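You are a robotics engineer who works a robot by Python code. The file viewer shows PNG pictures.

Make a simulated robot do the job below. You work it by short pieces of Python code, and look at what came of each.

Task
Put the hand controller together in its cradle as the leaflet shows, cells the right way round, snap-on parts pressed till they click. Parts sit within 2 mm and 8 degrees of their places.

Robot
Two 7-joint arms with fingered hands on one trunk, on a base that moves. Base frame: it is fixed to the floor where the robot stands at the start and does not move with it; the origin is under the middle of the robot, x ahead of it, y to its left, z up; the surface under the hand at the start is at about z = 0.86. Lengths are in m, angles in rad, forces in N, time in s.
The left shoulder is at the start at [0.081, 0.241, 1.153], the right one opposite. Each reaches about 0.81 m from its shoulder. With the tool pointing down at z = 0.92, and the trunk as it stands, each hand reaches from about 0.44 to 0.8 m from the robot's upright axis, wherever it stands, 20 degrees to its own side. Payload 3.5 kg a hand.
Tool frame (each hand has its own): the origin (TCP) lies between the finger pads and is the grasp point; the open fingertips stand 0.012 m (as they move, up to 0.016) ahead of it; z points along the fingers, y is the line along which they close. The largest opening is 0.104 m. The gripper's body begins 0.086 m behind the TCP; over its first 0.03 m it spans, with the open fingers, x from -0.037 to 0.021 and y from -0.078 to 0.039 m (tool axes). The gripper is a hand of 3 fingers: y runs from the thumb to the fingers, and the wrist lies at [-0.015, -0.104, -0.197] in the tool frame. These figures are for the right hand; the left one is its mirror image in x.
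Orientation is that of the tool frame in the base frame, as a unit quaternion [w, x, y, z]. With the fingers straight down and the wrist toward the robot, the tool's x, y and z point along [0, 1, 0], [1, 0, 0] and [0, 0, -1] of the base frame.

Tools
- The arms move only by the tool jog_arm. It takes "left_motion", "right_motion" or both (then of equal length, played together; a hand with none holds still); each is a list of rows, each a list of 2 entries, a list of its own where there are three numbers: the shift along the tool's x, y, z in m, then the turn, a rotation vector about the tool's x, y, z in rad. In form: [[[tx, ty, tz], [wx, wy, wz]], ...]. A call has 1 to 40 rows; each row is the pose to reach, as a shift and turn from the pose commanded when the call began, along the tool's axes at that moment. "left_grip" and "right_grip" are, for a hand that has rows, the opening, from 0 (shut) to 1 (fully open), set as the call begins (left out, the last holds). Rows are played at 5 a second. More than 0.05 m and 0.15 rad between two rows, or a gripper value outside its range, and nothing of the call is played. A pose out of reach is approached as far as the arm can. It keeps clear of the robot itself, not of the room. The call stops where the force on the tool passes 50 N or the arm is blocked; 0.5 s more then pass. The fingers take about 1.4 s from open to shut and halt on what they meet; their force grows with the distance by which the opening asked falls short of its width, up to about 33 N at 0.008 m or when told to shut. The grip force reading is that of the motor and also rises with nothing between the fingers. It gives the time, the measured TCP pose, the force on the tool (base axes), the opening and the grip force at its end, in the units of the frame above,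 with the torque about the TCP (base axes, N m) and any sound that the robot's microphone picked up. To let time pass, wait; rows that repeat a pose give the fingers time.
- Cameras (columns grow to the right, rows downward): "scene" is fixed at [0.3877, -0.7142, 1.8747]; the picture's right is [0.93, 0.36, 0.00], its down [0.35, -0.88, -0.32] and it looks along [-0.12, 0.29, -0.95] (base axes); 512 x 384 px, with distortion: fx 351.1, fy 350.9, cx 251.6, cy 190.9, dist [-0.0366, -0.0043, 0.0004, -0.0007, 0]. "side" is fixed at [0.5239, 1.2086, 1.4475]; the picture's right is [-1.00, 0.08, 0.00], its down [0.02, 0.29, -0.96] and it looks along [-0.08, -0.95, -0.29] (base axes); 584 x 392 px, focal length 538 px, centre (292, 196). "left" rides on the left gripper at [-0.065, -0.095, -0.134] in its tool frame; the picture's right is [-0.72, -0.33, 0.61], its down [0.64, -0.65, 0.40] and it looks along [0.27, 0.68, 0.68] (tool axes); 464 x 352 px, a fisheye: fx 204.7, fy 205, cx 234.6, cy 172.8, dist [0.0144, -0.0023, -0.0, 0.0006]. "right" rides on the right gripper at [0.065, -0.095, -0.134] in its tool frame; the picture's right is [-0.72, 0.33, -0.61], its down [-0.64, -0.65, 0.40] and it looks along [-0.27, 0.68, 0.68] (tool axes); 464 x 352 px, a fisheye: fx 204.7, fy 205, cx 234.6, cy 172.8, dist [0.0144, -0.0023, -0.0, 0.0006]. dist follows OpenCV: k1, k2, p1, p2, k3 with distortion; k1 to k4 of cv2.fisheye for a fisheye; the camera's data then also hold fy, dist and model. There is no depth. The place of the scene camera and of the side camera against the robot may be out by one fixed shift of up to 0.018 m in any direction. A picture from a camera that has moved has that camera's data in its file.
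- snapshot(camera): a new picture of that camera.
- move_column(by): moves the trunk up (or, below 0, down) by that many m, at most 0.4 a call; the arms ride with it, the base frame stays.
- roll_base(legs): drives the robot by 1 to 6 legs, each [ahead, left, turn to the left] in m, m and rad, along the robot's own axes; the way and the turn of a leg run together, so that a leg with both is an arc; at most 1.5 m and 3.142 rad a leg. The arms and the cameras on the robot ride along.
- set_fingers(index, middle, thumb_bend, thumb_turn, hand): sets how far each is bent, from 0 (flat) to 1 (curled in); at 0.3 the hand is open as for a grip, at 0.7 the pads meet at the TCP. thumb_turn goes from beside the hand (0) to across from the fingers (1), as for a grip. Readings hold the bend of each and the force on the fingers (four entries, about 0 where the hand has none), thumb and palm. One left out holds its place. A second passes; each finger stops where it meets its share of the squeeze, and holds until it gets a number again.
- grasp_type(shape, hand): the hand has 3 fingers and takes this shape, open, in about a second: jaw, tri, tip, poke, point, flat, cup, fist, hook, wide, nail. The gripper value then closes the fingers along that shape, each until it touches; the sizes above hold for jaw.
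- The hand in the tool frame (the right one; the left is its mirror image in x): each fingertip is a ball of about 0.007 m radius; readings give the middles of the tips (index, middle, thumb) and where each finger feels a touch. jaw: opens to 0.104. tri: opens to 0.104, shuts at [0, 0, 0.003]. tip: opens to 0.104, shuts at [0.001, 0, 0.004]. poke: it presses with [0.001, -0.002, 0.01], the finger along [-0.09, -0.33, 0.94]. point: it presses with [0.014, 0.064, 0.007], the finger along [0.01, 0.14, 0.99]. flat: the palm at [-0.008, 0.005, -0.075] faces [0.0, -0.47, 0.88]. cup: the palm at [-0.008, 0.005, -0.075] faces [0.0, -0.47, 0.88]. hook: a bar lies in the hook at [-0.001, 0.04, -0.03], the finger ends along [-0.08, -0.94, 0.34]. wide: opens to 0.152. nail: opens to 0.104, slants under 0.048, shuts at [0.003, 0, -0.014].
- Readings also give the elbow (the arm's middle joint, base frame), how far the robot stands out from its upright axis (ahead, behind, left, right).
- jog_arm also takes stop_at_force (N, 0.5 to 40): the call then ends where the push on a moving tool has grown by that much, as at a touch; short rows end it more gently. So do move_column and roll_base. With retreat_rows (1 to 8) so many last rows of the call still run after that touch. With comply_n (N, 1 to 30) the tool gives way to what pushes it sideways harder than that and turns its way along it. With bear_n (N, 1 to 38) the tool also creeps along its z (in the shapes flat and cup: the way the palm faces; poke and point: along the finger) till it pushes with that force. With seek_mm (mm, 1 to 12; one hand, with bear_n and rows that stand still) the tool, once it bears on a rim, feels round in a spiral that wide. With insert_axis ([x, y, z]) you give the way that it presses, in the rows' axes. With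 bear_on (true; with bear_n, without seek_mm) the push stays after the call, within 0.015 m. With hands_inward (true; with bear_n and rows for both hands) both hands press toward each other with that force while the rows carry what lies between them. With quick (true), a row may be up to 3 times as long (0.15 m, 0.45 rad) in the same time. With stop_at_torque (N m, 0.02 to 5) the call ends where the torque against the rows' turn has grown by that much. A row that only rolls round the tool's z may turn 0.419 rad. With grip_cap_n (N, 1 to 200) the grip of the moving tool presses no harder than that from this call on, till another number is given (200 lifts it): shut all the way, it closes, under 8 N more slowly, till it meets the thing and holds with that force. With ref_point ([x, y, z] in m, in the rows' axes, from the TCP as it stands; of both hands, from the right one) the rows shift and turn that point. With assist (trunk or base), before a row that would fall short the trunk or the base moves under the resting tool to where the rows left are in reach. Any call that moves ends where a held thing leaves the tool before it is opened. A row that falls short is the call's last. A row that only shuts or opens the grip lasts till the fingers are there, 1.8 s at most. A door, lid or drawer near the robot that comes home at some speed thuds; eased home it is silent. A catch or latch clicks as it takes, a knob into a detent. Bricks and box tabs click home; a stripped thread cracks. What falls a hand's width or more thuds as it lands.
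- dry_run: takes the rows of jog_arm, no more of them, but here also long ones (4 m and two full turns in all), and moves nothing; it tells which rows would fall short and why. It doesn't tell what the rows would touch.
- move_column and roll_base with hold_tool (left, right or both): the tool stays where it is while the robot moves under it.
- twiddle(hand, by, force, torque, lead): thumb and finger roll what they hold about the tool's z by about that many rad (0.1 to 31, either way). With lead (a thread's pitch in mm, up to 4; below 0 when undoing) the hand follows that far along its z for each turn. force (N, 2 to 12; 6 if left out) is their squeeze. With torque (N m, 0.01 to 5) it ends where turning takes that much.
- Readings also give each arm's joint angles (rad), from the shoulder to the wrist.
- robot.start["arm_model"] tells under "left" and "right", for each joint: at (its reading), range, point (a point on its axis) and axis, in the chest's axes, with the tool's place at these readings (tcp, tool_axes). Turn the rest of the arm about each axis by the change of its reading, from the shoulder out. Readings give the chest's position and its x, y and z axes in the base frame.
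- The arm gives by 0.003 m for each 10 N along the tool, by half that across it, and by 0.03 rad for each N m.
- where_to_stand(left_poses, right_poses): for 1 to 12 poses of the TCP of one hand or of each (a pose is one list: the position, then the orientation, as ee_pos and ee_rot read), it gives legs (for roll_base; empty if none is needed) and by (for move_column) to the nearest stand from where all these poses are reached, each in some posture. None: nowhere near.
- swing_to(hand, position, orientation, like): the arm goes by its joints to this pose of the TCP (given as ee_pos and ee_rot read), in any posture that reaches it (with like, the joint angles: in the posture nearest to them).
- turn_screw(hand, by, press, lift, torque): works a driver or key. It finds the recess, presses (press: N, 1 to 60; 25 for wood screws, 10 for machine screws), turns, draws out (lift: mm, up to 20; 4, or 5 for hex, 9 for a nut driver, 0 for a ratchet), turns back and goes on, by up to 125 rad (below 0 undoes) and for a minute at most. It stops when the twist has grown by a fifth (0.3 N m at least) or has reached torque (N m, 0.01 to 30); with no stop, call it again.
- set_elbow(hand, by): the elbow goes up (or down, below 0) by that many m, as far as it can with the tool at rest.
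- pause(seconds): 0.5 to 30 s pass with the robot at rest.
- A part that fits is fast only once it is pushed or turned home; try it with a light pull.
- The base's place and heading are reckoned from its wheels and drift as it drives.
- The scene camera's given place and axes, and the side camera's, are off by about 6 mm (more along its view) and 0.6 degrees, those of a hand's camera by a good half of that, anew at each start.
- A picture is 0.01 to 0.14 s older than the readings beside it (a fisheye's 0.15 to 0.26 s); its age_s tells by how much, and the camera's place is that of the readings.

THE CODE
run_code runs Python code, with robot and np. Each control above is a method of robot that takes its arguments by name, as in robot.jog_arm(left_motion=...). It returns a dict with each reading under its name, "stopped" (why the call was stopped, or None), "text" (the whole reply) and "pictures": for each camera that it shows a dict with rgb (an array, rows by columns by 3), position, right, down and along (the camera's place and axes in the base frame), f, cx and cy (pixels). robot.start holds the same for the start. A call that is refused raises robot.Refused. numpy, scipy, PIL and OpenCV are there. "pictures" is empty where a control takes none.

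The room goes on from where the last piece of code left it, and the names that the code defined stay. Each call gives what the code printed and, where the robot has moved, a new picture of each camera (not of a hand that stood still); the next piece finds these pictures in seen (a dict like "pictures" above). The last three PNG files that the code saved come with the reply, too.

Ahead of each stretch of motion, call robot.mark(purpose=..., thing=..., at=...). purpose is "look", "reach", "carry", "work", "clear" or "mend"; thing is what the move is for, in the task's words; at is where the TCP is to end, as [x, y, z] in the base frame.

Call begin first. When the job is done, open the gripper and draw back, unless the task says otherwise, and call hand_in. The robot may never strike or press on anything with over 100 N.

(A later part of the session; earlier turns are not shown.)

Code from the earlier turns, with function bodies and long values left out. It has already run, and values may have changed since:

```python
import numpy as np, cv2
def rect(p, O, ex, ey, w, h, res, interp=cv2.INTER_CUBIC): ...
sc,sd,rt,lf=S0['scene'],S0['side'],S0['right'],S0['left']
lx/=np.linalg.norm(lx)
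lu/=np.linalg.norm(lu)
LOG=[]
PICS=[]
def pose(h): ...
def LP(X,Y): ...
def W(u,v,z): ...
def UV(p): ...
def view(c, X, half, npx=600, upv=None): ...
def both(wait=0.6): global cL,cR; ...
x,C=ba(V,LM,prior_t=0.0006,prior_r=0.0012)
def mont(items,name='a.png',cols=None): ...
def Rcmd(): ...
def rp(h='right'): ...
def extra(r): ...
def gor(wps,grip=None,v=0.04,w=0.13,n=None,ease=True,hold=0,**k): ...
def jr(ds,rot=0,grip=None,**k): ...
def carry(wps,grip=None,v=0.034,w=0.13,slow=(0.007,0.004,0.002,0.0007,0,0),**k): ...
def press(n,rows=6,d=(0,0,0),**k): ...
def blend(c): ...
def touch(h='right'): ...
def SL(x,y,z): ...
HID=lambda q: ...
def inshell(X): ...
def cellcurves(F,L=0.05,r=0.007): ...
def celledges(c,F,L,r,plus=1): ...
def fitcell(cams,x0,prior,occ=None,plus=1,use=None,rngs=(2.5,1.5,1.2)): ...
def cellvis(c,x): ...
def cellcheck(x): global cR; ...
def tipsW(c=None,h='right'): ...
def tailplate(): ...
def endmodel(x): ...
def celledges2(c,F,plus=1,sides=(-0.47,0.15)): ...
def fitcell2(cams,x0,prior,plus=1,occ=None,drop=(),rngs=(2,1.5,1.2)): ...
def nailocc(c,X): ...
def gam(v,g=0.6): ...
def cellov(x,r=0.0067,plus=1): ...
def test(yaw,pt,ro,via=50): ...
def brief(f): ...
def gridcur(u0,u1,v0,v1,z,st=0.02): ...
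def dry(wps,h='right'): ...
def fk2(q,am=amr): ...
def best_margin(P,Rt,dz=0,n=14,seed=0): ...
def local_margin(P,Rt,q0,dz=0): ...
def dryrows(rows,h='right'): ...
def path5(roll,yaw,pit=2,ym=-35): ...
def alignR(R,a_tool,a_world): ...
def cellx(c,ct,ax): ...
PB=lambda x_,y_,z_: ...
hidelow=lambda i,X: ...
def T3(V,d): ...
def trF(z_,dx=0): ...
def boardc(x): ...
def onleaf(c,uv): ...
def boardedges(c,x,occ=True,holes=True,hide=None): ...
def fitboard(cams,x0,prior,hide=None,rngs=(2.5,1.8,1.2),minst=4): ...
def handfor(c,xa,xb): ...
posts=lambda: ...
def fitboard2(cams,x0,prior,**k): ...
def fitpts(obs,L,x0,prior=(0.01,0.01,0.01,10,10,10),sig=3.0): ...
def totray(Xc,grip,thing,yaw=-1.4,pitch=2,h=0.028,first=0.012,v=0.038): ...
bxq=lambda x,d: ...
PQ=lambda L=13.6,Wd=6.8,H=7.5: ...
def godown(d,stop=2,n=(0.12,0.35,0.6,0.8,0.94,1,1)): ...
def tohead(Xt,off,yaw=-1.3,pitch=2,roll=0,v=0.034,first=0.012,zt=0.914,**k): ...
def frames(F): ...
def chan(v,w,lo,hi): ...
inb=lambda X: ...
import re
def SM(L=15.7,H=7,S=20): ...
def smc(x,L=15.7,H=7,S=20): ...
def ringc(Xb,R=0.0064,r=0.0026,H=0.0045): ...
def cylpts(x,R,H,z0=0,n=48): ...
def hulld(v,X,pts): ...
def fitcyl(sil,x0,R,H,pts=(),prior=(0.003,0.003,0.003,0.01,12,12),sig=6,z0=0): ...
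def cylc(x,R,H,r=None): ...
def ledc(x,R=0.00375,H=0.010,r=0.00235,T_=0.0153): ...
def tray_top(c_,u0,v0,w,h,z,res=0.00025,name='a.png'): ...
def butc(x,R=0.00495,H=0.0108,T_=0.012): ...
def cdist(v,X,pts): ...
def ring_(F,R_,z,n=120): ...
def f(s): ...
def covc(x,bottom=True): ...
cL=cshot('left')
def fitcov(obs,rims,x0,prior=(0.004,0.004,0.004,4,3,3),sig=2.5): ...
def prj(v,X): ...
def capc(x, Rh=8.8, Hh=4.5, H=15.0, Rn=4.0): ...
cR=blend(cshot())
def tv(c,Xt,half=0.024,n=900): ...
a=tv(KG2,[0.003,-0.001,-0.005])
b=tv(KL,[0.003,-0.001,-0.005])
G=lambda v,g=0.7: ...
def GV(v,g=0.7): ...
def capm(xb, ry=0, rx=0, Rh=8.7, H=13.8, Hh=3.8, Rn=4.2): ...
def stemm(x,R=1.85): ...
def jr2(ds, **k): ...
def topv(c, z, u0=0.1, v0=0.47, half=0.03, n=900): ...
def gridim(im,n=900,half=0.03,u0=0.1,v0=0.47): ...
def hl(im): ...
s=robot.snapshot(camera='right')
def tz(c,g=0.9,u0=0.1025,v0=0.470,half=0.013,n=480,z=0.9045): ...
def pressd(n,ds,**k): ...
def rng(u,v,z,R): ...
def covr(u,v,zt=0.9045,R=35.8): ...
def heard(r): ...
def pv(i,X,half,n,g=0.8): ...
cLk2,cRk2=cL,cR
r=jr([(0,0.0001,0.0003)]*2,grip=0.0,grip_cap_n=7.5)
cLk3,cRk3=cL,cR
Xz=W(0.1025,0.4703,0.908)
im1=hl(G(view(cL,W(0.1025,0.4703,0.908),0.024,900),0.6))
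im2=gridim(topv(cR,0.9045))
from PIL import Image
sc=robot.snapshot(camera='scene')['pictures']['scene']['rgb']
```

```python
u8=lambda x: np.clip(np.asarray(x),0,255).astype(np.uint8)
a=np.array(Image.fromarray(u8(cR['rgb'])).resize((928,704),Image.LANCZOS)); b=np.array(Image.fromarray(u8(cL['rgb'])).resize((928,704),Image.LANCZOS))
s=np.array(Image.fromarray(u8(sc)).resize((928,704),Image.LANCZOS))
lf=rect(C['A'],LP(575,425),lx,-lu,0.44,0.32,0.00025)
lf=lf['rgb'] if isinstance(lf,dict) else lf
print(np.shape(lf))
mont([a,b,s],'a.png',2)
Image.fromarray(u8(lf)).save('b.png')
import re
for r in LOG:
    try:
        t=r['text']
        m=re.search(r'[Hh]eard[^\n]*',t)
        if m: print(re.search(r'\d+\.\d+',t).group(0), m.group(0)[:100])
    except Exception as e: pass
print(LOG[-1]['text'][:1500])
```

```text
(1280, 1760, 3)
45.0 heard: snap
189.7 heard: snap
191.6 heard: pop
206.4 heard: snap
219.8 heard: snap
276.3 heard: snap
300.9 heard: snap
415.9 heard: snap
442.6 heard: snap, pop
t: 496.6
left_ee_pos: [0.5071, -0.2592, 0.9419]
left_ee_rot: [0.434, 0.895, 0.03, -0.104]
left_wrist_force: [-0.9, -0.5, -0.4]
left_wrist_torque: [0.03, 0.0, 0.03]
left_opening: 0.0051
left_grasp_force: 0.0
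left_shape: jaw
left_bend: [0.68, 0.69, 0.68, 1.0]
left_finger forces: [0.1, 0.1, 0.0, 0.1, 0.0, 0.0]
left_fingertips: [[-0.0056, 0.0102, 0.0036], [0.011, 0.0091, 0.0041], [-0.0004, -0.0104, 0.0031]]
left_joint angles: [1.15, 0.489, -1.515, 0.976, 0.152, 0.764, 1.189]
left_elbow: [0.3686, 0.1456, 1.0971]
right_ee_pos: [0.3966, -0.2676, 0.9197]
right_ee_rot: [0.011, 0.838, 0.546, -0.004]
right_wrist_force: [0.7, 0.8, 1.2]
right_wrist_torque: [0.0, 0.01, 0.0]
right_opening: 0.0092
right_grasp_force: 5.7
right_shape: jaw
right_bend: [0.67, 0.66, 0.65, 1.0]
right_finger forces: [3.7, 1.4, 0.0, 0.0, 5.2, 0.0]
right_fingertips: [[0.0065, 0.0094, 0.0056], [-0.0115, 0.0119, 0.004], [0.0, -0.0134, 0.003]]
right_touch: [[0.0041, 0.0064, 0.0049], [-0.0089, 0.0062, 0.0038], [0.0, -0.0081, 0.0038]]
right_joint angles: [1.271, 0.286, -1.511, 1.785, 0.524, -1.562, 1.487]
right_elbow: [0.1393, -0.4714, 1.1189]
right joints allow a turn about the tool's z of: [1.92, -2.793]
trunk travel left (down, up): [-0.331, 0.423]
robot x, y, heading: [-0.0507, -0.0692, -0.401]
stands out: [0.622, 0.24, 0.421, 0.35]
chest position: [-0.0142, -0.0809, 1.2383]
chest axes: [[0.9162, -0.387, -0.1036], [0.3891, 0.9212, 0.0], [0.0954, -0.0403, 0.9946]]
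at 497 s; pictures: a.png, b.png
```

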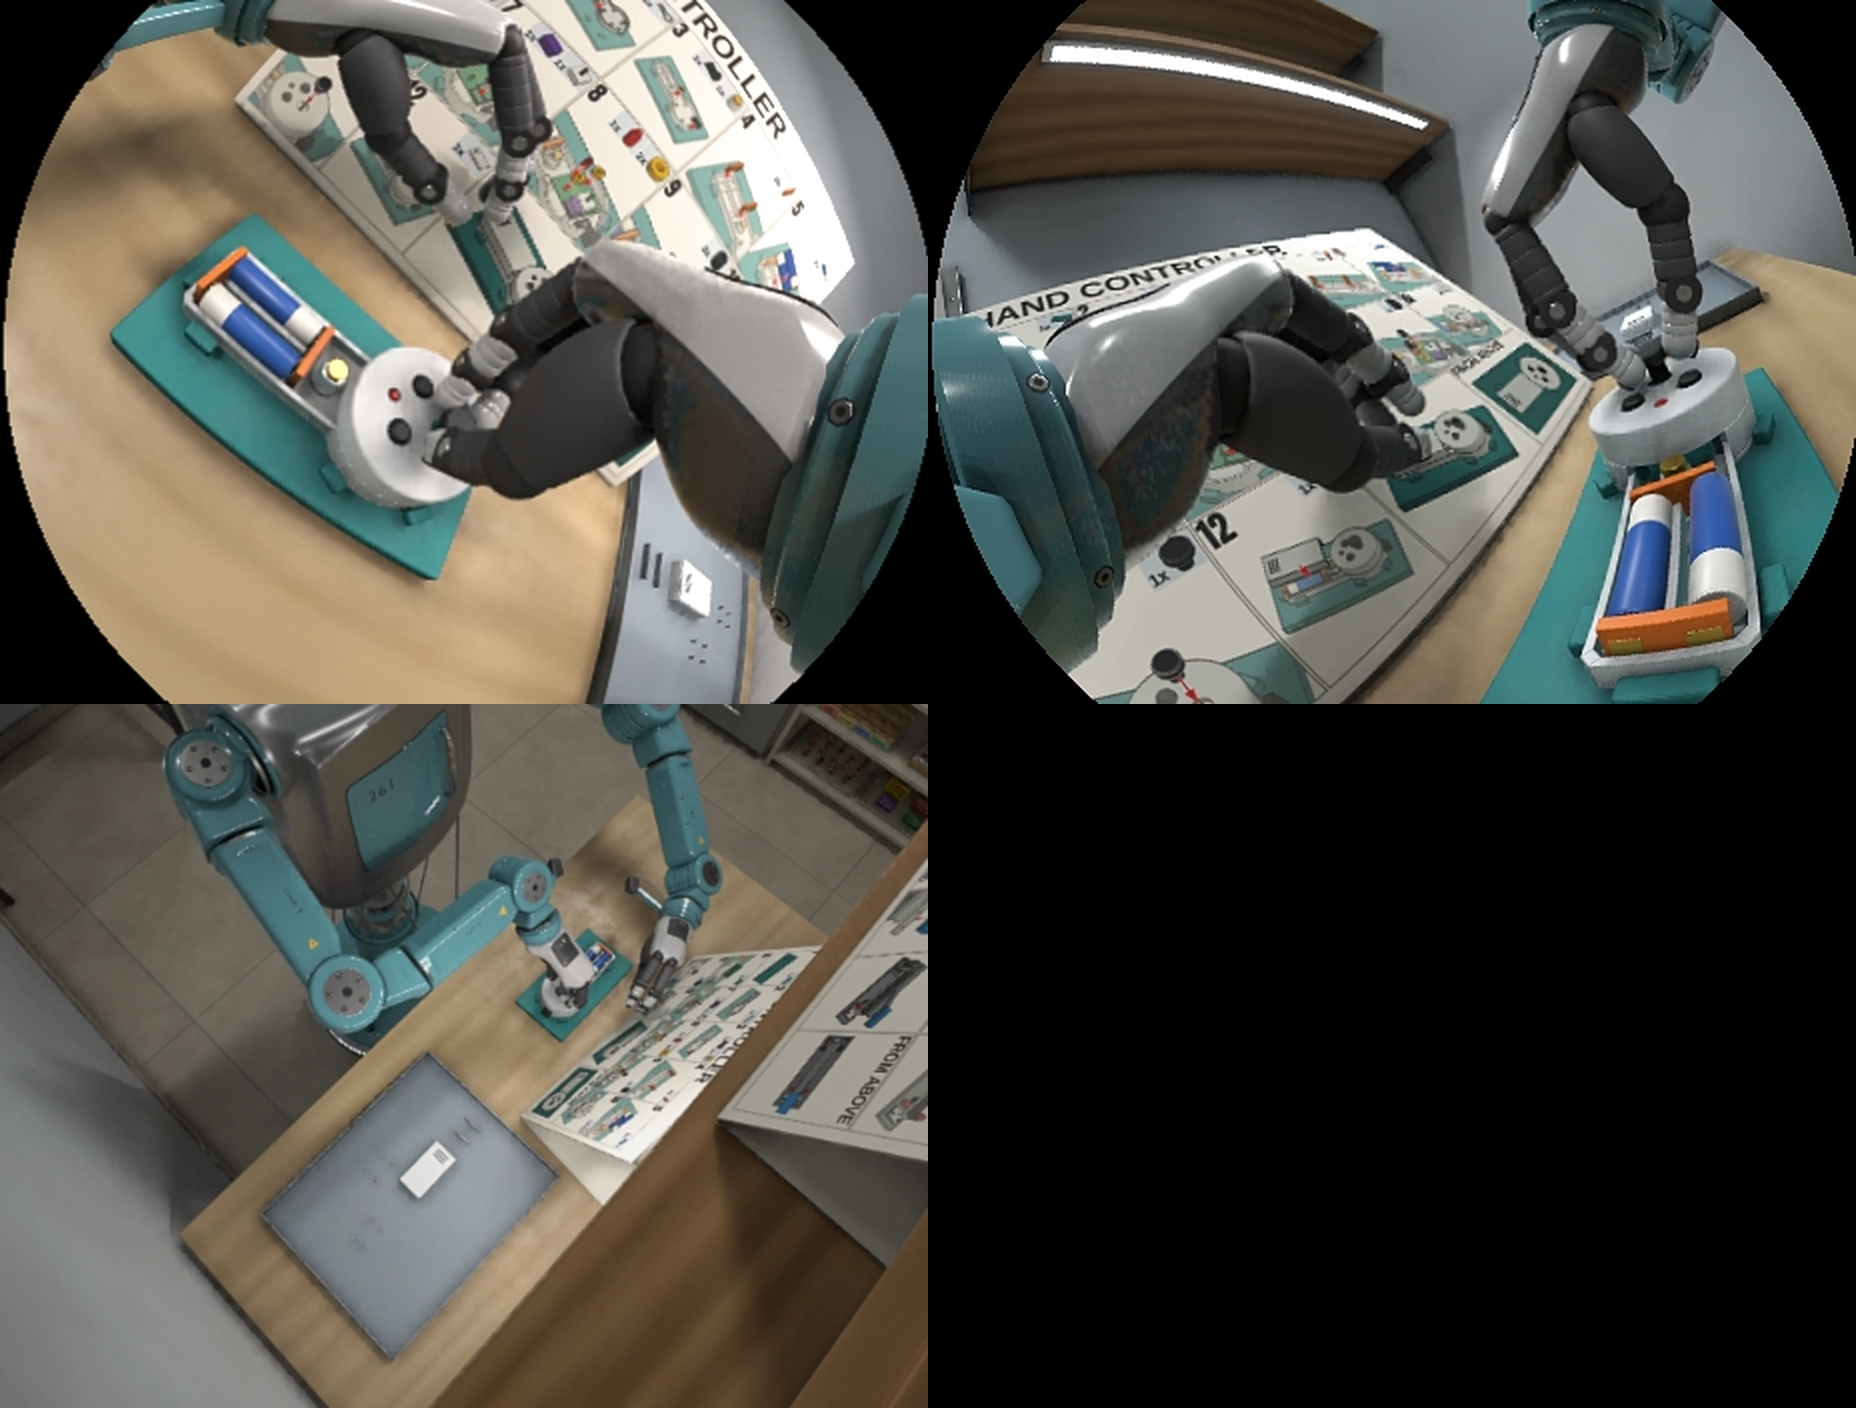

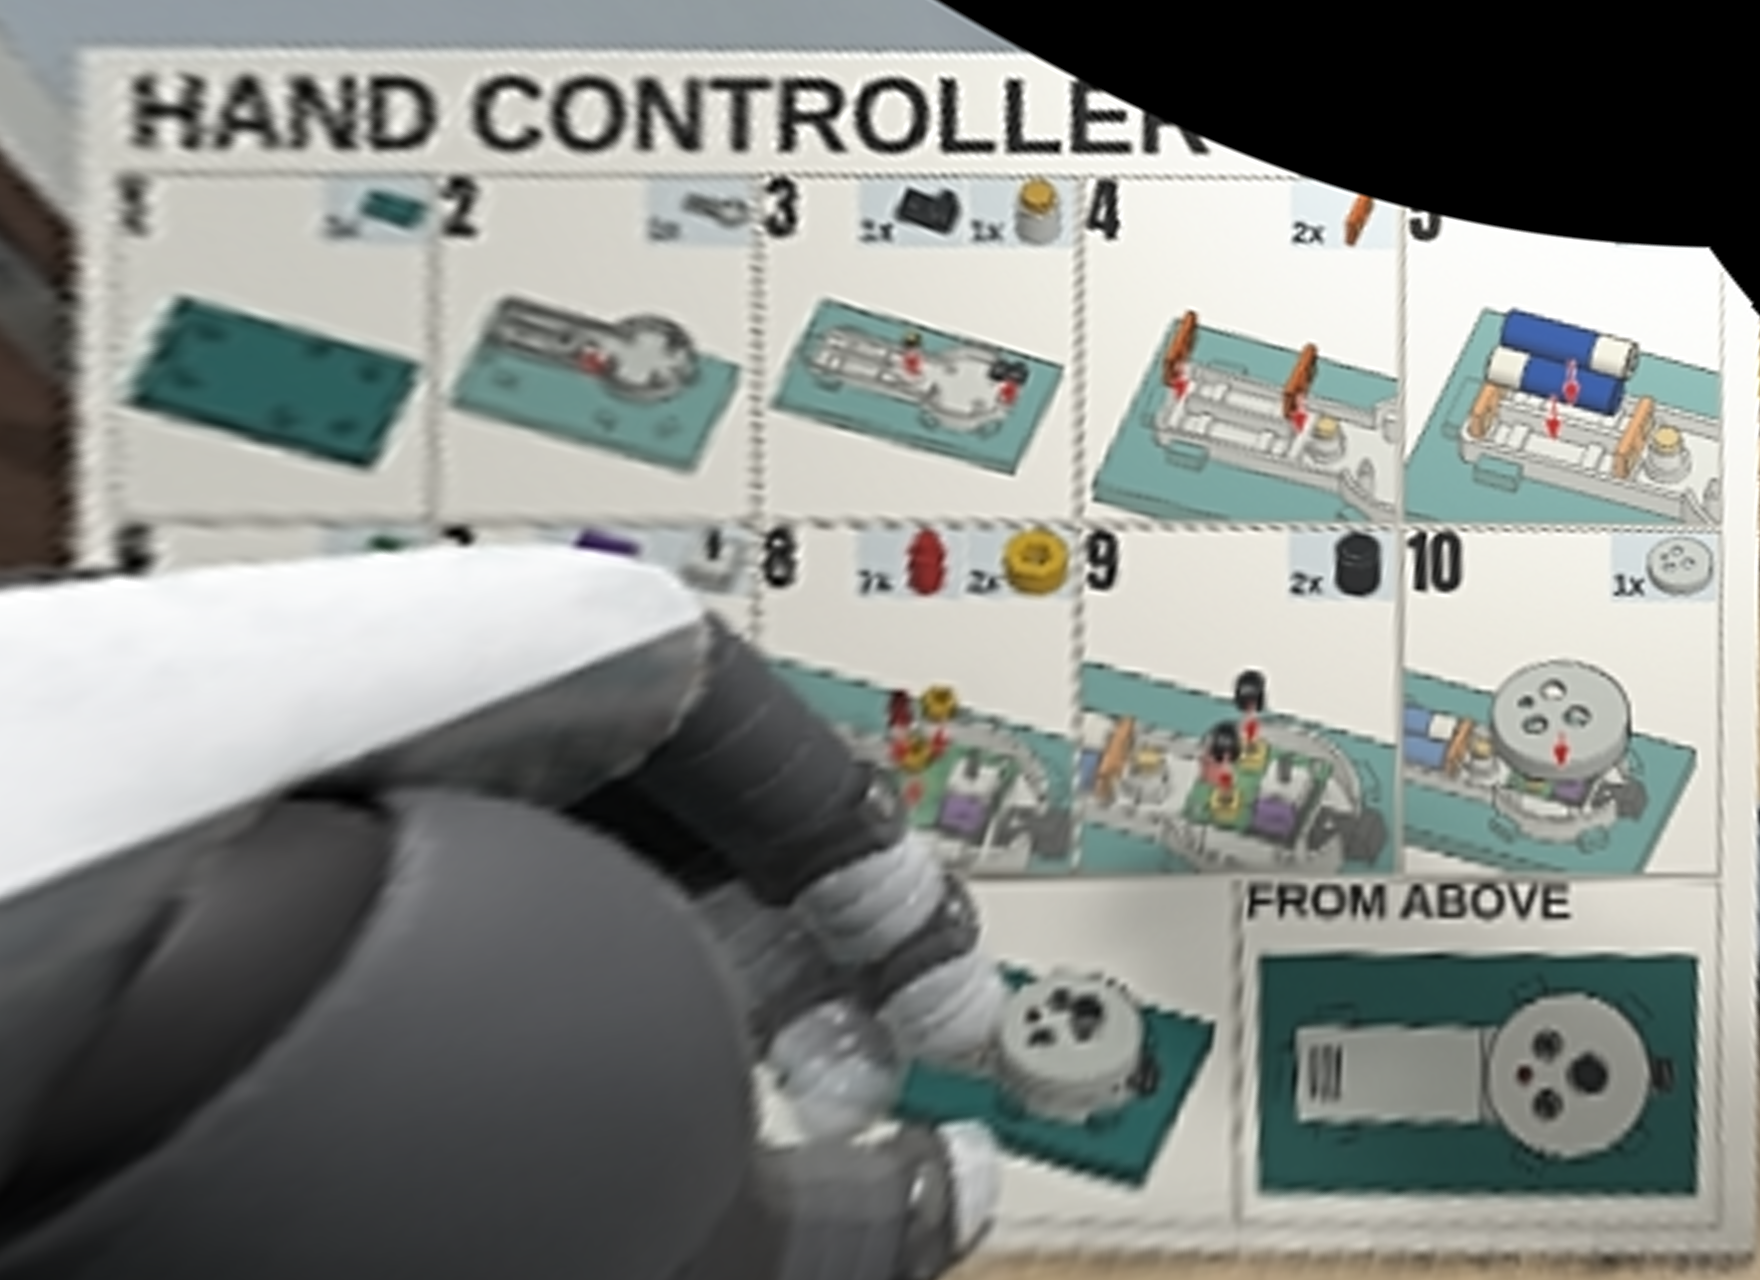

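```python
robot.mark(purpose='mend',thing='stick module',at=list(W(0.1003,0.4695,0.923)))
r=jr([(0,0,0),(0,0.0004,0.0008),(0,0.0008,0.0018),(0,0.0008,0.0028),(0,0.0008,0.0034),(0,0.0008,0.0034),(0,0.0008,0.0034)],grip=0,grip_cap_n=13)
heard(r); both(0)
def duo(name='a.png'):
    im1=hl(G(view(cL,W(0.1025,0.4703,0.908),0.024,900),0.6))
    im2=gridim(topv(cR,0.9045))
    im3=G(view(cL,W(0.075,0.470,0.893),0.05,900),0.7)
    im3=im3['rgb'] if isinstance(im3,dict) else im3
    mont([im1,im2,u8(im3)],name,2)
duo()
```

```text
t 498.1 uvz [0.0997 0.4699 0.9225] ang [-1.7  1.1  0.8] F [ 0.4  0.1 -1.1] open 0.0093 ff 8.0 6.1 11.2 
reg n 44 rms px 0.12 d [ 0.1 -0.5  1.3 -1.6  1.2 -0.4] tcp [0.1002 0.4699 0.9222]
   reg ang [-1.73  1.03  0.56] cam [0.0997 0.4689 0.9228]
at 498 s; pictures: scene, side, a.png
```

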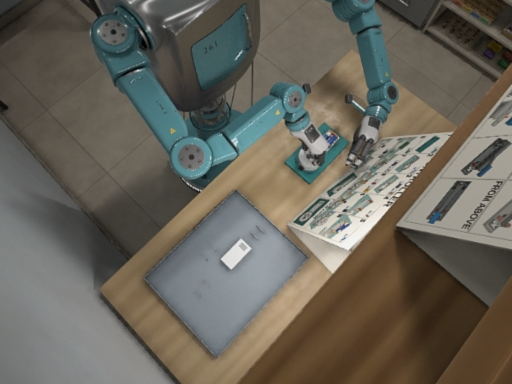

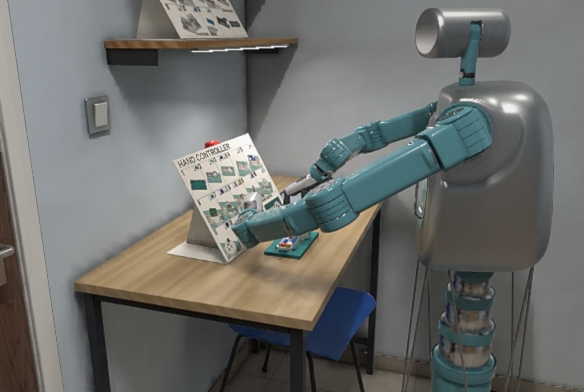

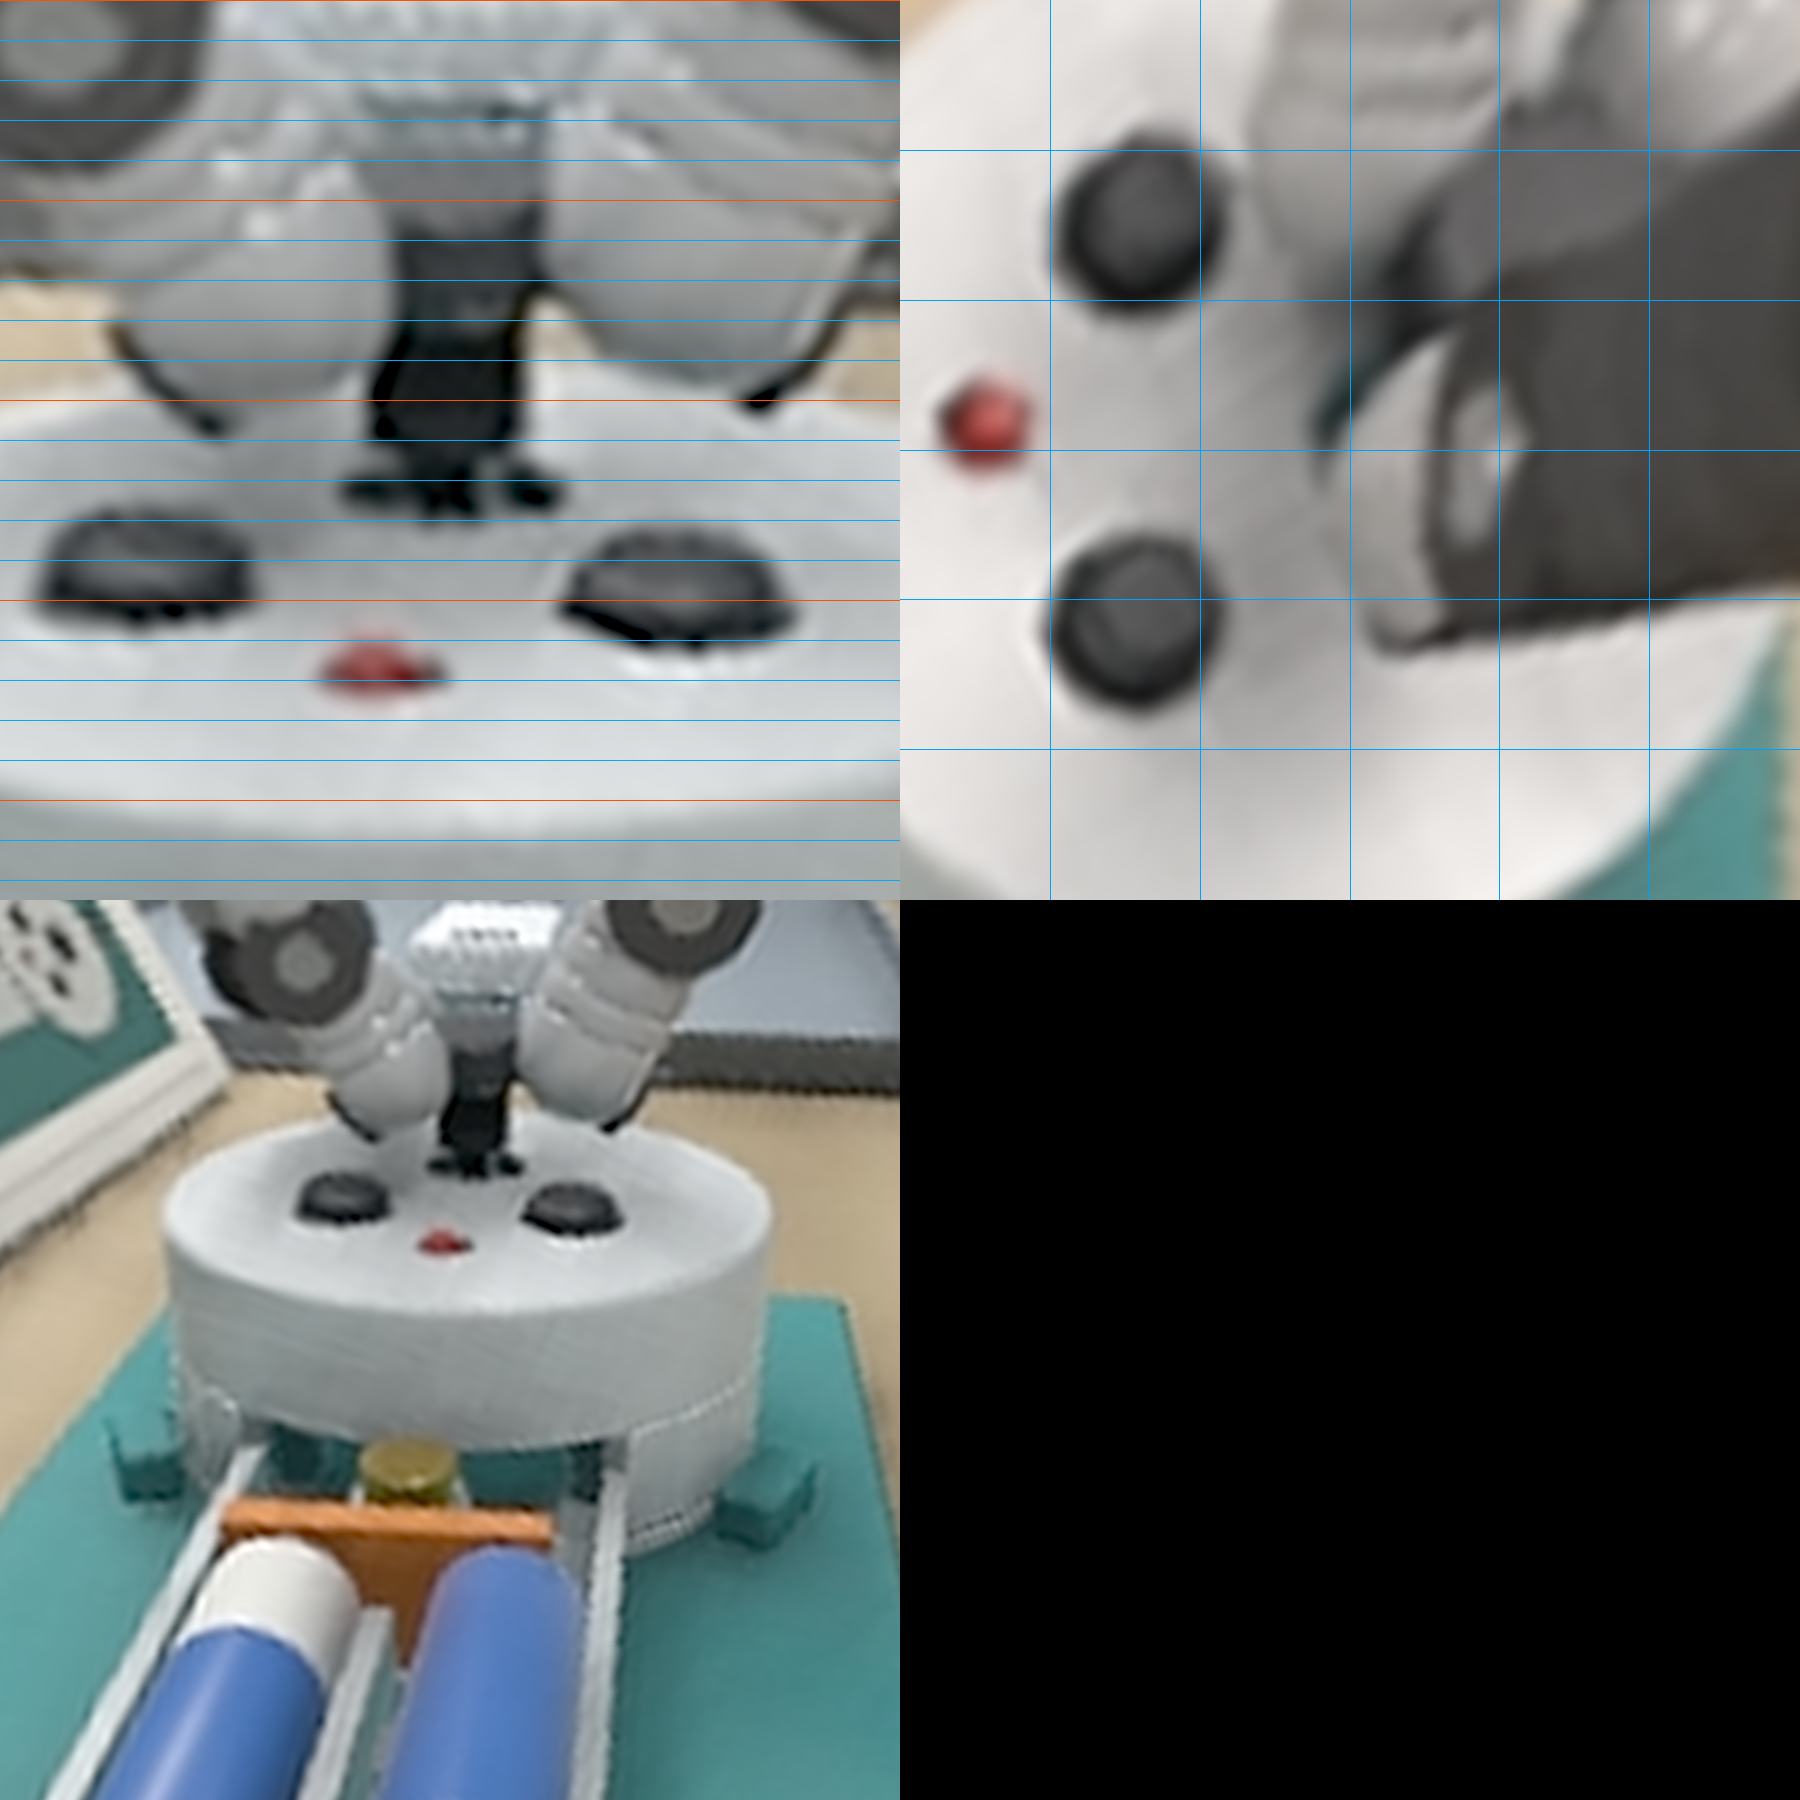

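```python
r=jr([(0,0.0012,-0.0002),(0,0.0024,-0.0003),(0,0.0036,-0.0003),(0,0.0046,-0.0003),(0,0.005,-0.0003),(0,0.005,-0.0003),(0,0.005,-0.0003)],stop_at_force=2.5)
heard(r); both(0); duo()
```

```text
t 499.7 uvz [0.0995 0.4742 0.9231] ang [-1.7  1.1  0.5] F [-0.2 -1.8  0.1] open 0.0096 ff 7.8 5.6 12.4 
reg n 43 rms px 0.20 d [ 0.   0.6  0.6 -0.6 -0.2  0.9] tcp [0.1004 0.4746 0.9225]
   reg ang [-1.75  1.01  0.52] cam [0.0999 0.4747 0.9231]
at 500 s; pictures: scene, right, side, a.png
```

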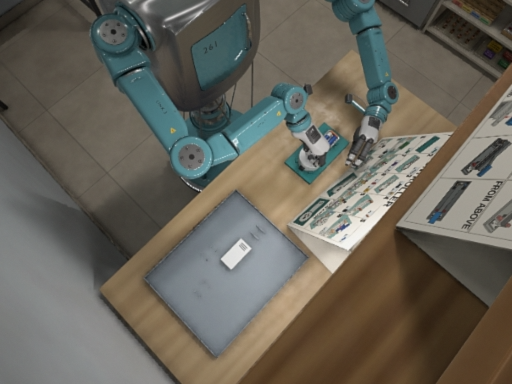

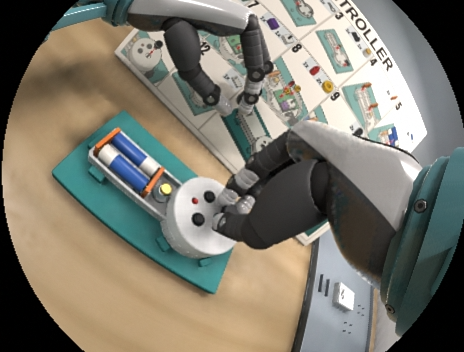

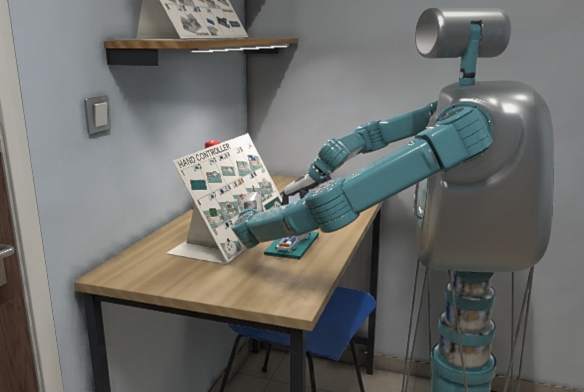

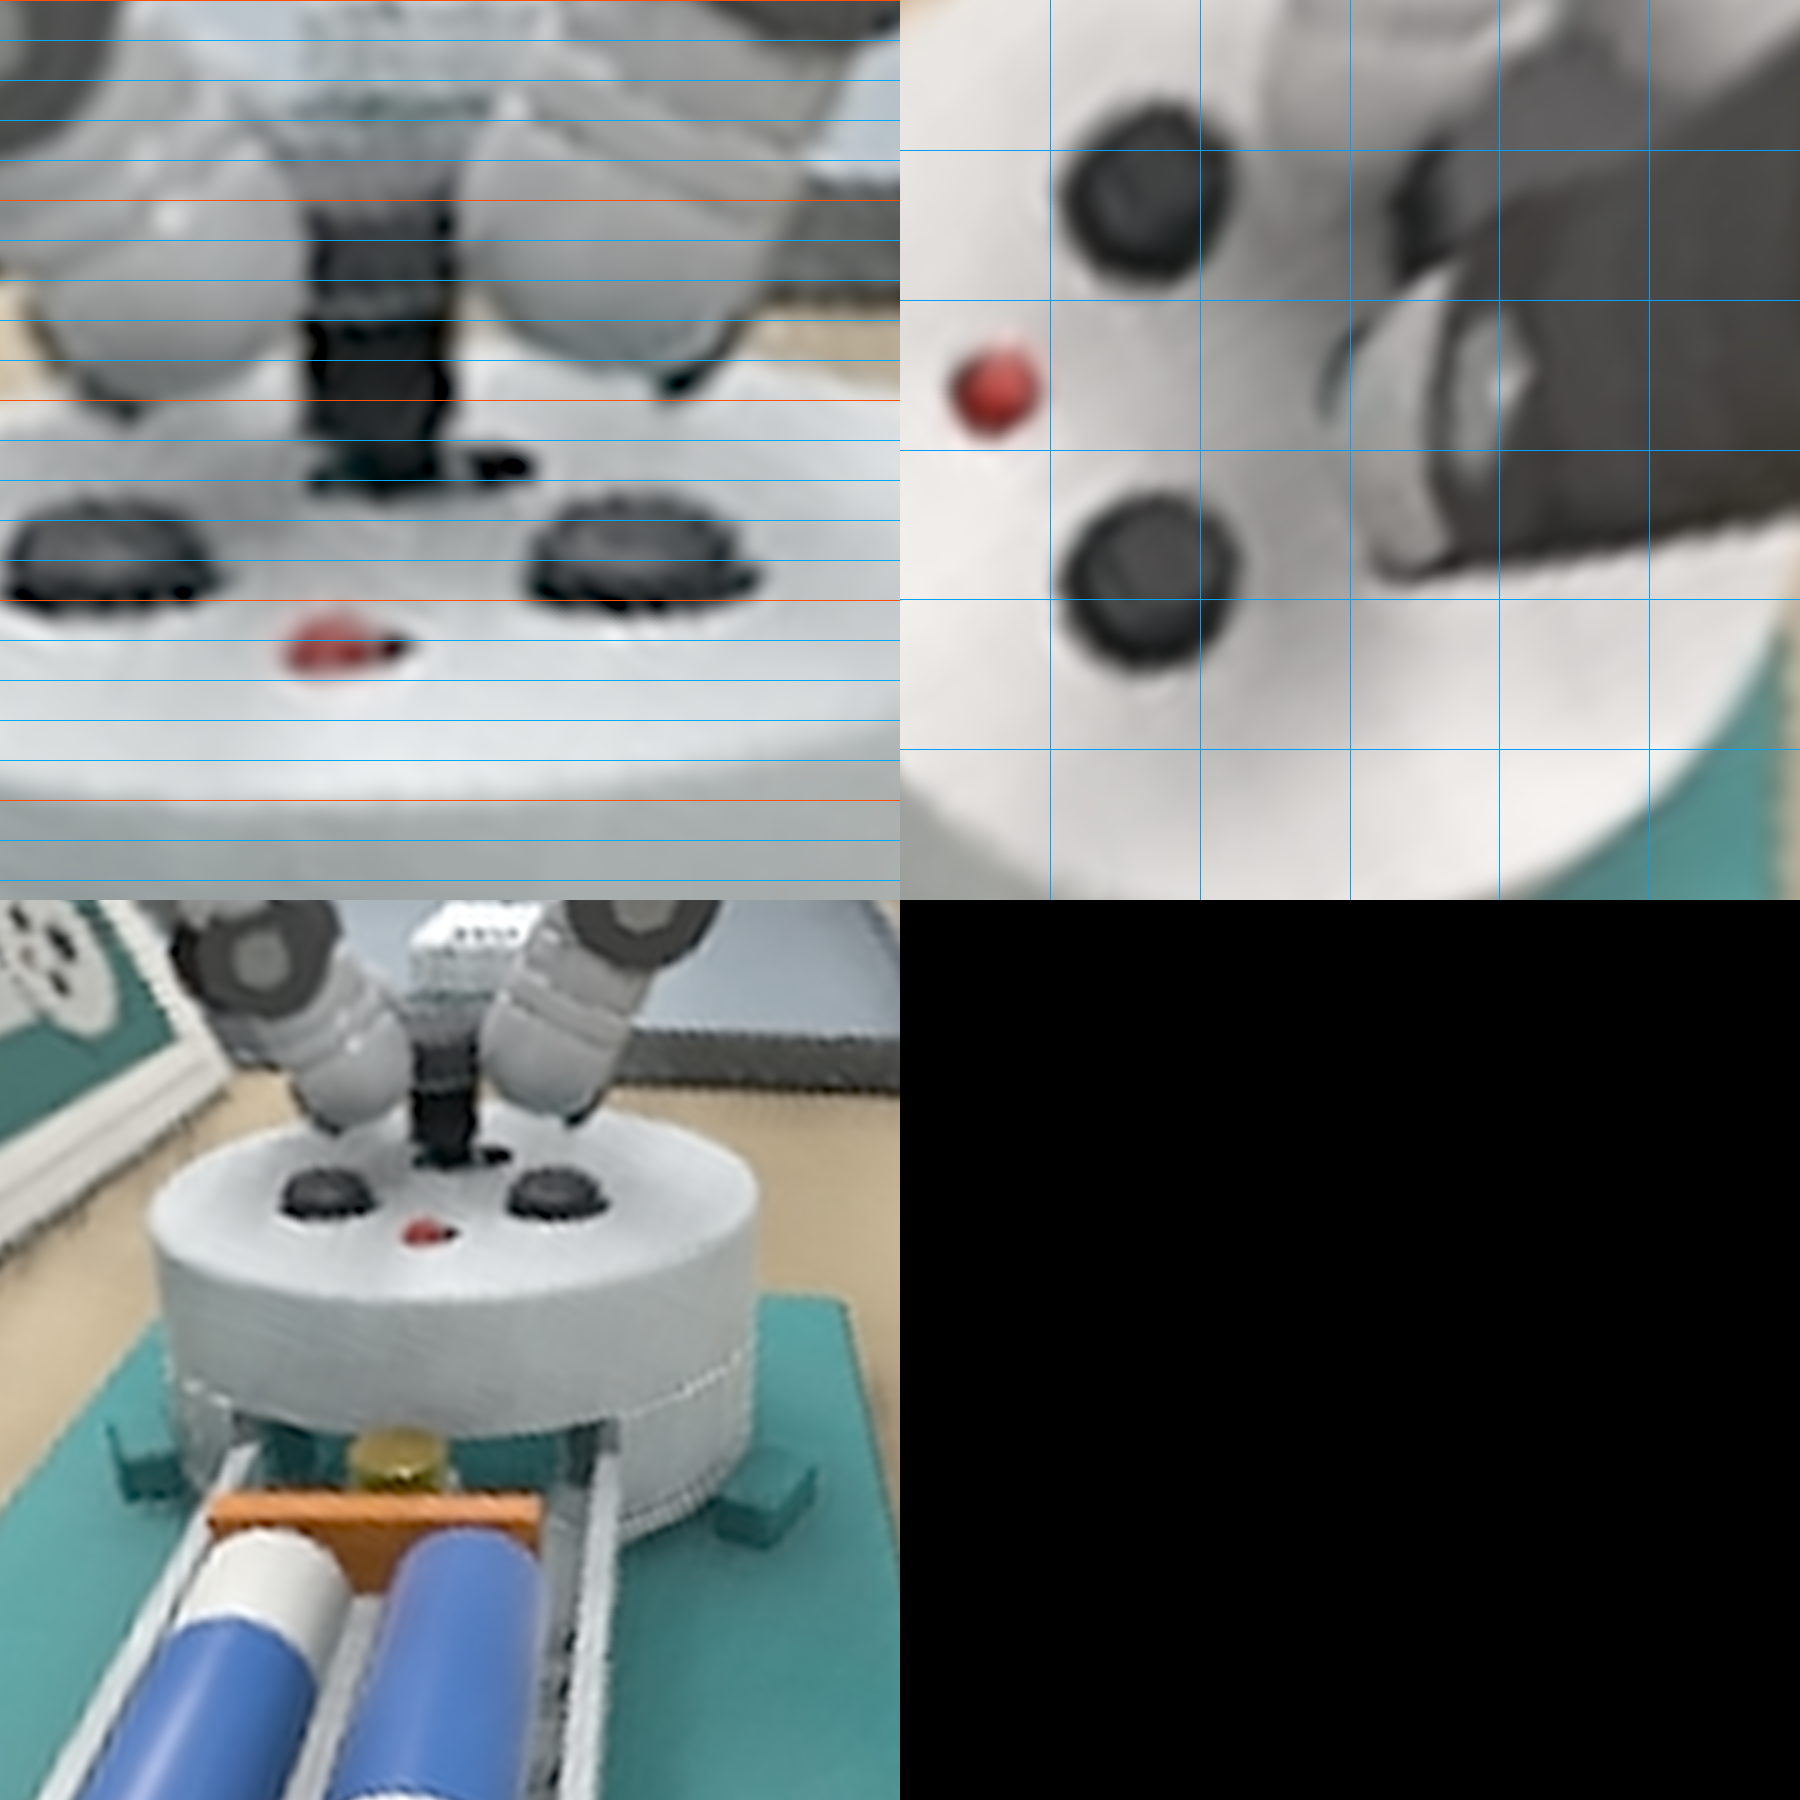

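```python
print(type(PICS),len(PICS))
p=PICS[-1]; print(type(p), list(p.keys()) if isinstance(p,dict) else [type(x) for x in p])
for i,p in enumerate(PICS):
    try:
        if isinstance(p,dict):
            pos=p['position']; 
            print(i,p.get('name',''),round(p.get('t',0),1),np.round(UV(np.array(pos)),3),end=' | ')
        else:
            print(i,[ (x if isinstance(x,(str,float,int)) else type(x).__name__) for x in p],end=' | ')
    except Exception as e: print(i,'err',end=' ')
```

```text
0.399 1.021] | 92  0 [0.514 0.406 1.044] | 93  0 [0.516 0.406 1.02 ] | 94  0 [0.517 0.401 0.988] | 95  0 [0.515 0.402 1.011] | 96  0 [-0.054  0.385  1.017] | 97  0 [-0.168  0.454  0.959] | 98  0 [-0.057  0.385  1.009] | 99  0 [-0.168  0.454  0.959] | 100  0 [-0.058  0.384  1.005] | 101  0 [-0.168  0.454  0.959] | 102  0 [0.571 0.546 1.016] | 103  0 [0.571 0.544 0.984] | 104  0 [0.572 0.543 1.012] | 105  0 [-0.064  0.341  0.987] | 106  0 [-0.168  0.454  0.959] | 107  0 [-0.067  0.342  0.982] | 108  0 [-0.168  0.454  0.959] | 109  0 [-0.067  0.342  0.981] | 110  0 [-0.168  0.454  0.959] | 111  0 [-0.066  0.377  1.024] | 112  0 [-0.168  0.454  0.959] | 113  0 [-0.065  0.374  1.018] | 114  0 [-0.168  0.454  0.959] | 115  0 [-0.09   0.366  1.009] | 116  0 [-0.168  0.454  0.959] | 117  0 [-0.085  0.363  1.006] | 118  0 [-0.168  0.454  0.959] | 119  0 [-0.084  0.362  1.007] | 120  0 [-0.168  0.454  0.959] | 121  0 [-0.085  0.363  1.006] | 122  0 [-0.168  0.454  0.959] | 123  0 [-0.088  0.363  1.003] | 124  0 [-0.168  0.454  0.959] | 125  0 [-0.063  0.375  1.022] | 126  0 [-0.168  0.454  0.959] | 127  0 [-0.084  0.377  1.017] | 128  0 [-0.168  0.454  0.959] | 129  0 [-0.084  0.375  1.004] | 130  0 [-0.168  0.454  0.959] | 131  0 [-0.084  0.373  1.008] | 132  0 [-0.168  0.454  0.959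] | 133  0 [-0.084  0.374  1.007] | 134  0 [-0.168  0.454  0.959] | 135  0 [-0.084  0.375  1.018] | 136  0 [-0.168  0.454  0.959] | 137  0 [-0.084  0.374  1.013] | 138  0 [-0.168  0.454  0.959] | 139  0 [-0.084  0.374  1.014] | 140  0 [-0.168  0.454  0.959] | 141  0 [-0.084  0.373  1.01 ] | 142  0 [-0.168  0.454  0.959] | 143  0 [-0.025  0.373  1.018] | 144  0 [-0.168  0.454  0.959] | 145  0 [-0.024  0.373  1.013] | 146  0 [-0.168  0.454  0.959] | 147  0 [-0.024  0.373  1.012] | 148  0 [-0.168  0.454  0.959] | 149  0 [-0.028  0.374  1.005] | 150  0 [-0.168  0.454  0.959] | 151  0 [-0.054  0.383  1.019] | 152  0 [-0.168  0.454  0.96 ] | 153  0 [-0.056  0.384  1.022] | 154  0 [-0.168  0.455  0.96 ] | 155  0 [0.299 0.41  1.013] | 156  0 [-0.083  0.453  0.962] | 157  0 [-0.083  0.453  0.962] | 158  0 [0.297 0.407 0.995] | 159  0 [-0.083  0.453  0.962] | 160  0 [0.297 0.408 0.998] | 161  0 [-0.083  0.454  0.962] | 162  0 [0.297 0.408 0.998] | 163  0 [0.029 0.375 1.022] | 164  0 [-0.083  0.454  0.962] | 165  0 [0.024 0.375 1.014] | 166  0 [-0.083  0.453  0.962] | 167  0 [0.024 0.374 1.011] | 168  0 [-0.083  0.454  0.962] | 169  0 [0.025 0.374 1.01 ] | 170  0 [-0.083  0.453  0.963] | 171  0 [0.026 0.374 1.028] | 172  0 [-0.083  0.453  0.962] | 173  0 [0.533 0.346 1.016] | 174  0 [0.532 0.342 0.987] | 175  0 [0.534 0.343 1.006] | 176  0 [0.038 0.357 1.018] | 177  0 [-0.083  0.453  0.962] | 178  0 [0.04  0.357 1.011] | 179  0 [-0.083  0.453  0.962] | 180  0 [0.04  0.357 1.011] | 181  0 [-0.083  0.453  0.962] | 182  0 [0.039 0.354 1.023] | 183  0 [-0.083  0.453  0.962] | 184  0 [0.04  0.372 1.02 ] | 185  0 [-0.083  0.453  0.963] | 186  0 [0.041 0.371 1.024] | 187  0 [-0.083  0.453  0.962] | 188  0 [0.577 0.404 1.02 ] | 189  0 [0.576 0.398 0.996] | 190  0 [0.577 0.399 0.999] | 191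  0 [0.578 0.4   1.017] | 192  0 [0.038 0.374 1.031] | 193  0 [-0.083  0.454  0.962] | 194  0 [0.045 0.366 1.021] | 195  0 [-0.083  0.453  0.962] | 196  0 [0.044 0.366 1.019] | 197  0 [-0.083  0.453  0.962] | 198  0 [0.046 0.365 1.016] | 199  0 [-0.083  0.453  0.962] | 200  0 [0.326 0.349 1.01 ] | 201  0 [0.326 0.347 0.987] | 202  0 [0.324 0.346 0.987] | 203  0 [0.323 0.347 1.008] | 204  0 [-0.001  0.405  1.024] | 205  0 [-0.083  0.453  0.962] | 206  0 [0.    0.403 1.023] | 207  0 [-0.083  0.453  0.962] | 208  0 [0.001 0.404 1.018] | 209  0 [-0.083  0.453  0.962] | 210  0 [0.002 0.405 1.034] | 211  0 [-0.083  0.453  0.962] | 212  0 [0.542 0.324 1.012] | 213  0 [0.543 0.327 0.987] | 214  0 [0.543 0.326 1.013] | 215  0 [0.033 0.356 1.027] | 216  0 [-0.083  0.453  0.962] | 217  0 [0.036 0.356 1.027] | 218  0 [-0.083  0.453  0.962] | 219  0 [0.035 0.357 1.02 ] | 220  0 [-0.083  0.453  0.962] | 221  0 [0.036 0.356 1.038] | 222  0 [-0.083  0.453  0.962] | 223  0 [0.438 0.414 1.017] | 224  0 [0.437 0.414 0.993] | 225  0 [0.437 0.414 0.994] | 226  0 [0.438 0.416 1.015] | 227  0 [0.016 0.377 1.031] | 228  0 [-0.083  0.453  0.962] | 229  0 [0.013 0.376 1.03 ] | 230  0 [-0.083  0.453  0.962] | 231  0 [0.014 0.377 1.025] | 232  0 [-0.083  0.453  0.962] | 233  0 [0.013 0.378 1.023] | 234  0 [-0.083  0.453  0.962] | 235  0 [0.013 0.378 1.043] | 236  0 [-0.083  0.454  0.962] | 237  0 [0.319 0.426 1.014] | 238  0 [0.318 0.426 0.989] | 239  0 [0.317 0.427 1.016] | 240  0 [0.01  0.378 1.029] | 241  0 [-0.083  0.453  0.962] | 242  0 [0.009 0.375 1.024] | 243  0 [-0.083  0.453  0.962] | 244  0 [0.008 0.375 1.021] | 245  0 [-0.083  0.453  0.962] | 246  0 [0.575 0.342 1.02 ] | 247  0 [-0.083  0.454  0.962] | 248  0 [0.576 0.355 1.007] | 249  0 [0.577 0.357 1.006] | 250  0 [0.578 0.357 1.024]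 | 251  0 [0.03  0.396 1.042] | 252  0 [-0.083  0.453  0.962] | 253  0 [0.032 0.396 1.04 ] | 254  0 [-0.083  0.454  0.962] | 255  0 [0.034 0.396 1.037] | 256  0 [-0.083  0.453  0.962] | 257  0 [0.033 0.394 1.034] | 258  0 [-0.083  0.453  0.962] | 259  0 [0.489 0.488 1.044] | 260  0 [-0.083  0.453  0.962] | 261  0 [0.486 0.492 1.012] | 262  0 [0.489 0.492 1.01 ] | 263  0 [0.028 0.374 1.044] | 264  0 [-0.083  0.454  0.962] | 265  0 [0.024 0.376 1.04 ] | 266  0 [-0.083  0.453  0.962] | 267  0 [0.024 0.377 1.036] | 268  0 [-0.083  0.453  0.962] | 269  0 [0.023 0.376 1.032] | 270  0 [-0.083  0.453  0.964] | 271  0 [0.023 0.377 1.032] | 272  0 [-0.083  0.453  0.964] | 273  0 [0.024 0.378 1.034] | 274  0 [-0.083  0.453  0.964] | 275  0 [0.032 0.375 1.068] | 276  0 [-0.083  0.453  0.964] | 277  0 [0.461 0.415 1.033] | 278  0 [0.459 0.416 1.008] | 279  0 [0.46  0.415 1.008] | 280  0 [0.462 0.414 1.025] | 281  0 [0.038 0.387 1.06 ] | 282  0 [-0.083  0.453  0.964] | 283  0 [0.037 0.39  1.051] | 284  0 [-0.083  0.453  0.964] | 285  0 [0.036 0.391 1.05 ] | 286  0 [-0.084  0.453  0.964] | 287  0 [0.037 0.391 1.048] | 288  0 [-0.084  0.453  0.964] | 289  0 [0.036 0.392 1.05 ] | 290  0 [-0.084  0.453  0.964] | 291  0 [0.037 0.393 1.053] | 292  0 [-0.083  0.453  0.964] | 293  0 [0.037 0.393 1.053] | 294  0 [-0.083  0.453  0.964] | 295  0 [0.036 0.393 1.055] | 296  0 [-0.083  0.453  0.964] | 297  0 [0.036 0.391 1.052] | 298  0 [-0.083  0.453  0.964] | 299  0 [0.036 0.383 1.06 ] | 300  0 [-0.083  0.453  0.964] | 301  0 [0.038 0.378 1.056] | 302  0 [-0.083  0.453  0.964] | 303  0 [0.037 0.377 1.053] | 304  0 [-0.083  0.453  0.964] | 305  0 [0.038 0.377 1.052] | 306  0 [-0.084  0.453  0.965] | 307  0 [0.038 0.376 1.06 ] | 308  0 [-0.083  0.455  0.963] | 309  0 [0.037 0.391 1.049] | 310  0 [-0.083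  0.455  0.963] | 311  0 [0.04  0.392 1.051] | 312  0 [-0.083  0.455  0.963] | 313  0 [0.038 0.391 1.051] | 314  0 [-0.083  0.455  0.963] | 315  0 [0.038 0.391 1.054] | 316  0 [-0.083  0.455  0.963] | 317  0 [0.039 0.393 1.052] | 318  0 [-0.083  0.455  0.963] | 319  0 [0.039 0.39  1.049] | 320  0 [-0.083  0.455  0.963] | 321  0 [0.038 0.389 1.048] | 322  0 [-0.083  0.453  0.963] | 323  0 [0.039 0.389 1.048] | 324  0 [-0.083  0.453  0.963] | 325  0 [0.041 0.386 1.046] | 326  0 [-0.083  0.453  0.963] | 327  0 [0.032 0.389 1.078] | 328  0 [-0.083  0.454  0.963] | 329  0 [0.192 0.402 1.049] | 330  0 [-0.083  0.454  0.963] | 331  0 [0.194 0.4   1.031] | 332  0 [-0.083  0.454  0.963] | 333  0 [0.194 0.4   1.031] | 334  0 [-0.083  0.454  0.963] | 335  0 [0.18  0.401 1.041] | 336  0 [-0.083  0.453  0.963] | 337  0 [0.168 0.403 1.049] | 338  0 [-0.083  0.453  0.963] | 339  0 [0.18  0.401 1.04 ] | 340  0 [-0.083  0.453  0.963] | 341  0 [0.029 0.379 1.066] | 342  0 [-0.083  0.454  0.963] | 343  0 [0.029 0.375 1.05 ] | 344  0 [-0.083  0.454  0.963] | 345  0 [0.03  0.376 1.051] | 346  0 [-0.083  0.454  0.963] | 347  0 [0.03  0.376 1.051] | 348  0 [-0.083  0.454  0.963] | 349  0 [0.029 0.375 1.053] | 350  0 [-0.083  0.454  0.963] | 351  0 [0.029 0.381 1.054] | 352  0 [-0.083  0.454  0.963] |
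at 500 s; pictures: none, as the robot has not moved
```

```python
def vv(c,X,half=0.03,n=600,g=0.7):
    im=G(view(c,X,half,n),g)
    im=im['rgb'] if isinstance(im,dict) else im
    return u8(im)
X0=W(0.1,0.47,0.888)
idx=[172,177,187,193,199,207,243,258,171,186,192]
mont([vv(PICS[i],X0,0.028,600) for i in [172,177,181,187,193,199,207,243,258]],'a.png',3)
mont([vv(PICS[i],X0,0.035,600) for i in [171,176,182,186,192,204,210,235,240]],'b.png',3)
```

```text
at 500 s; pictures: a.png, b.png
```

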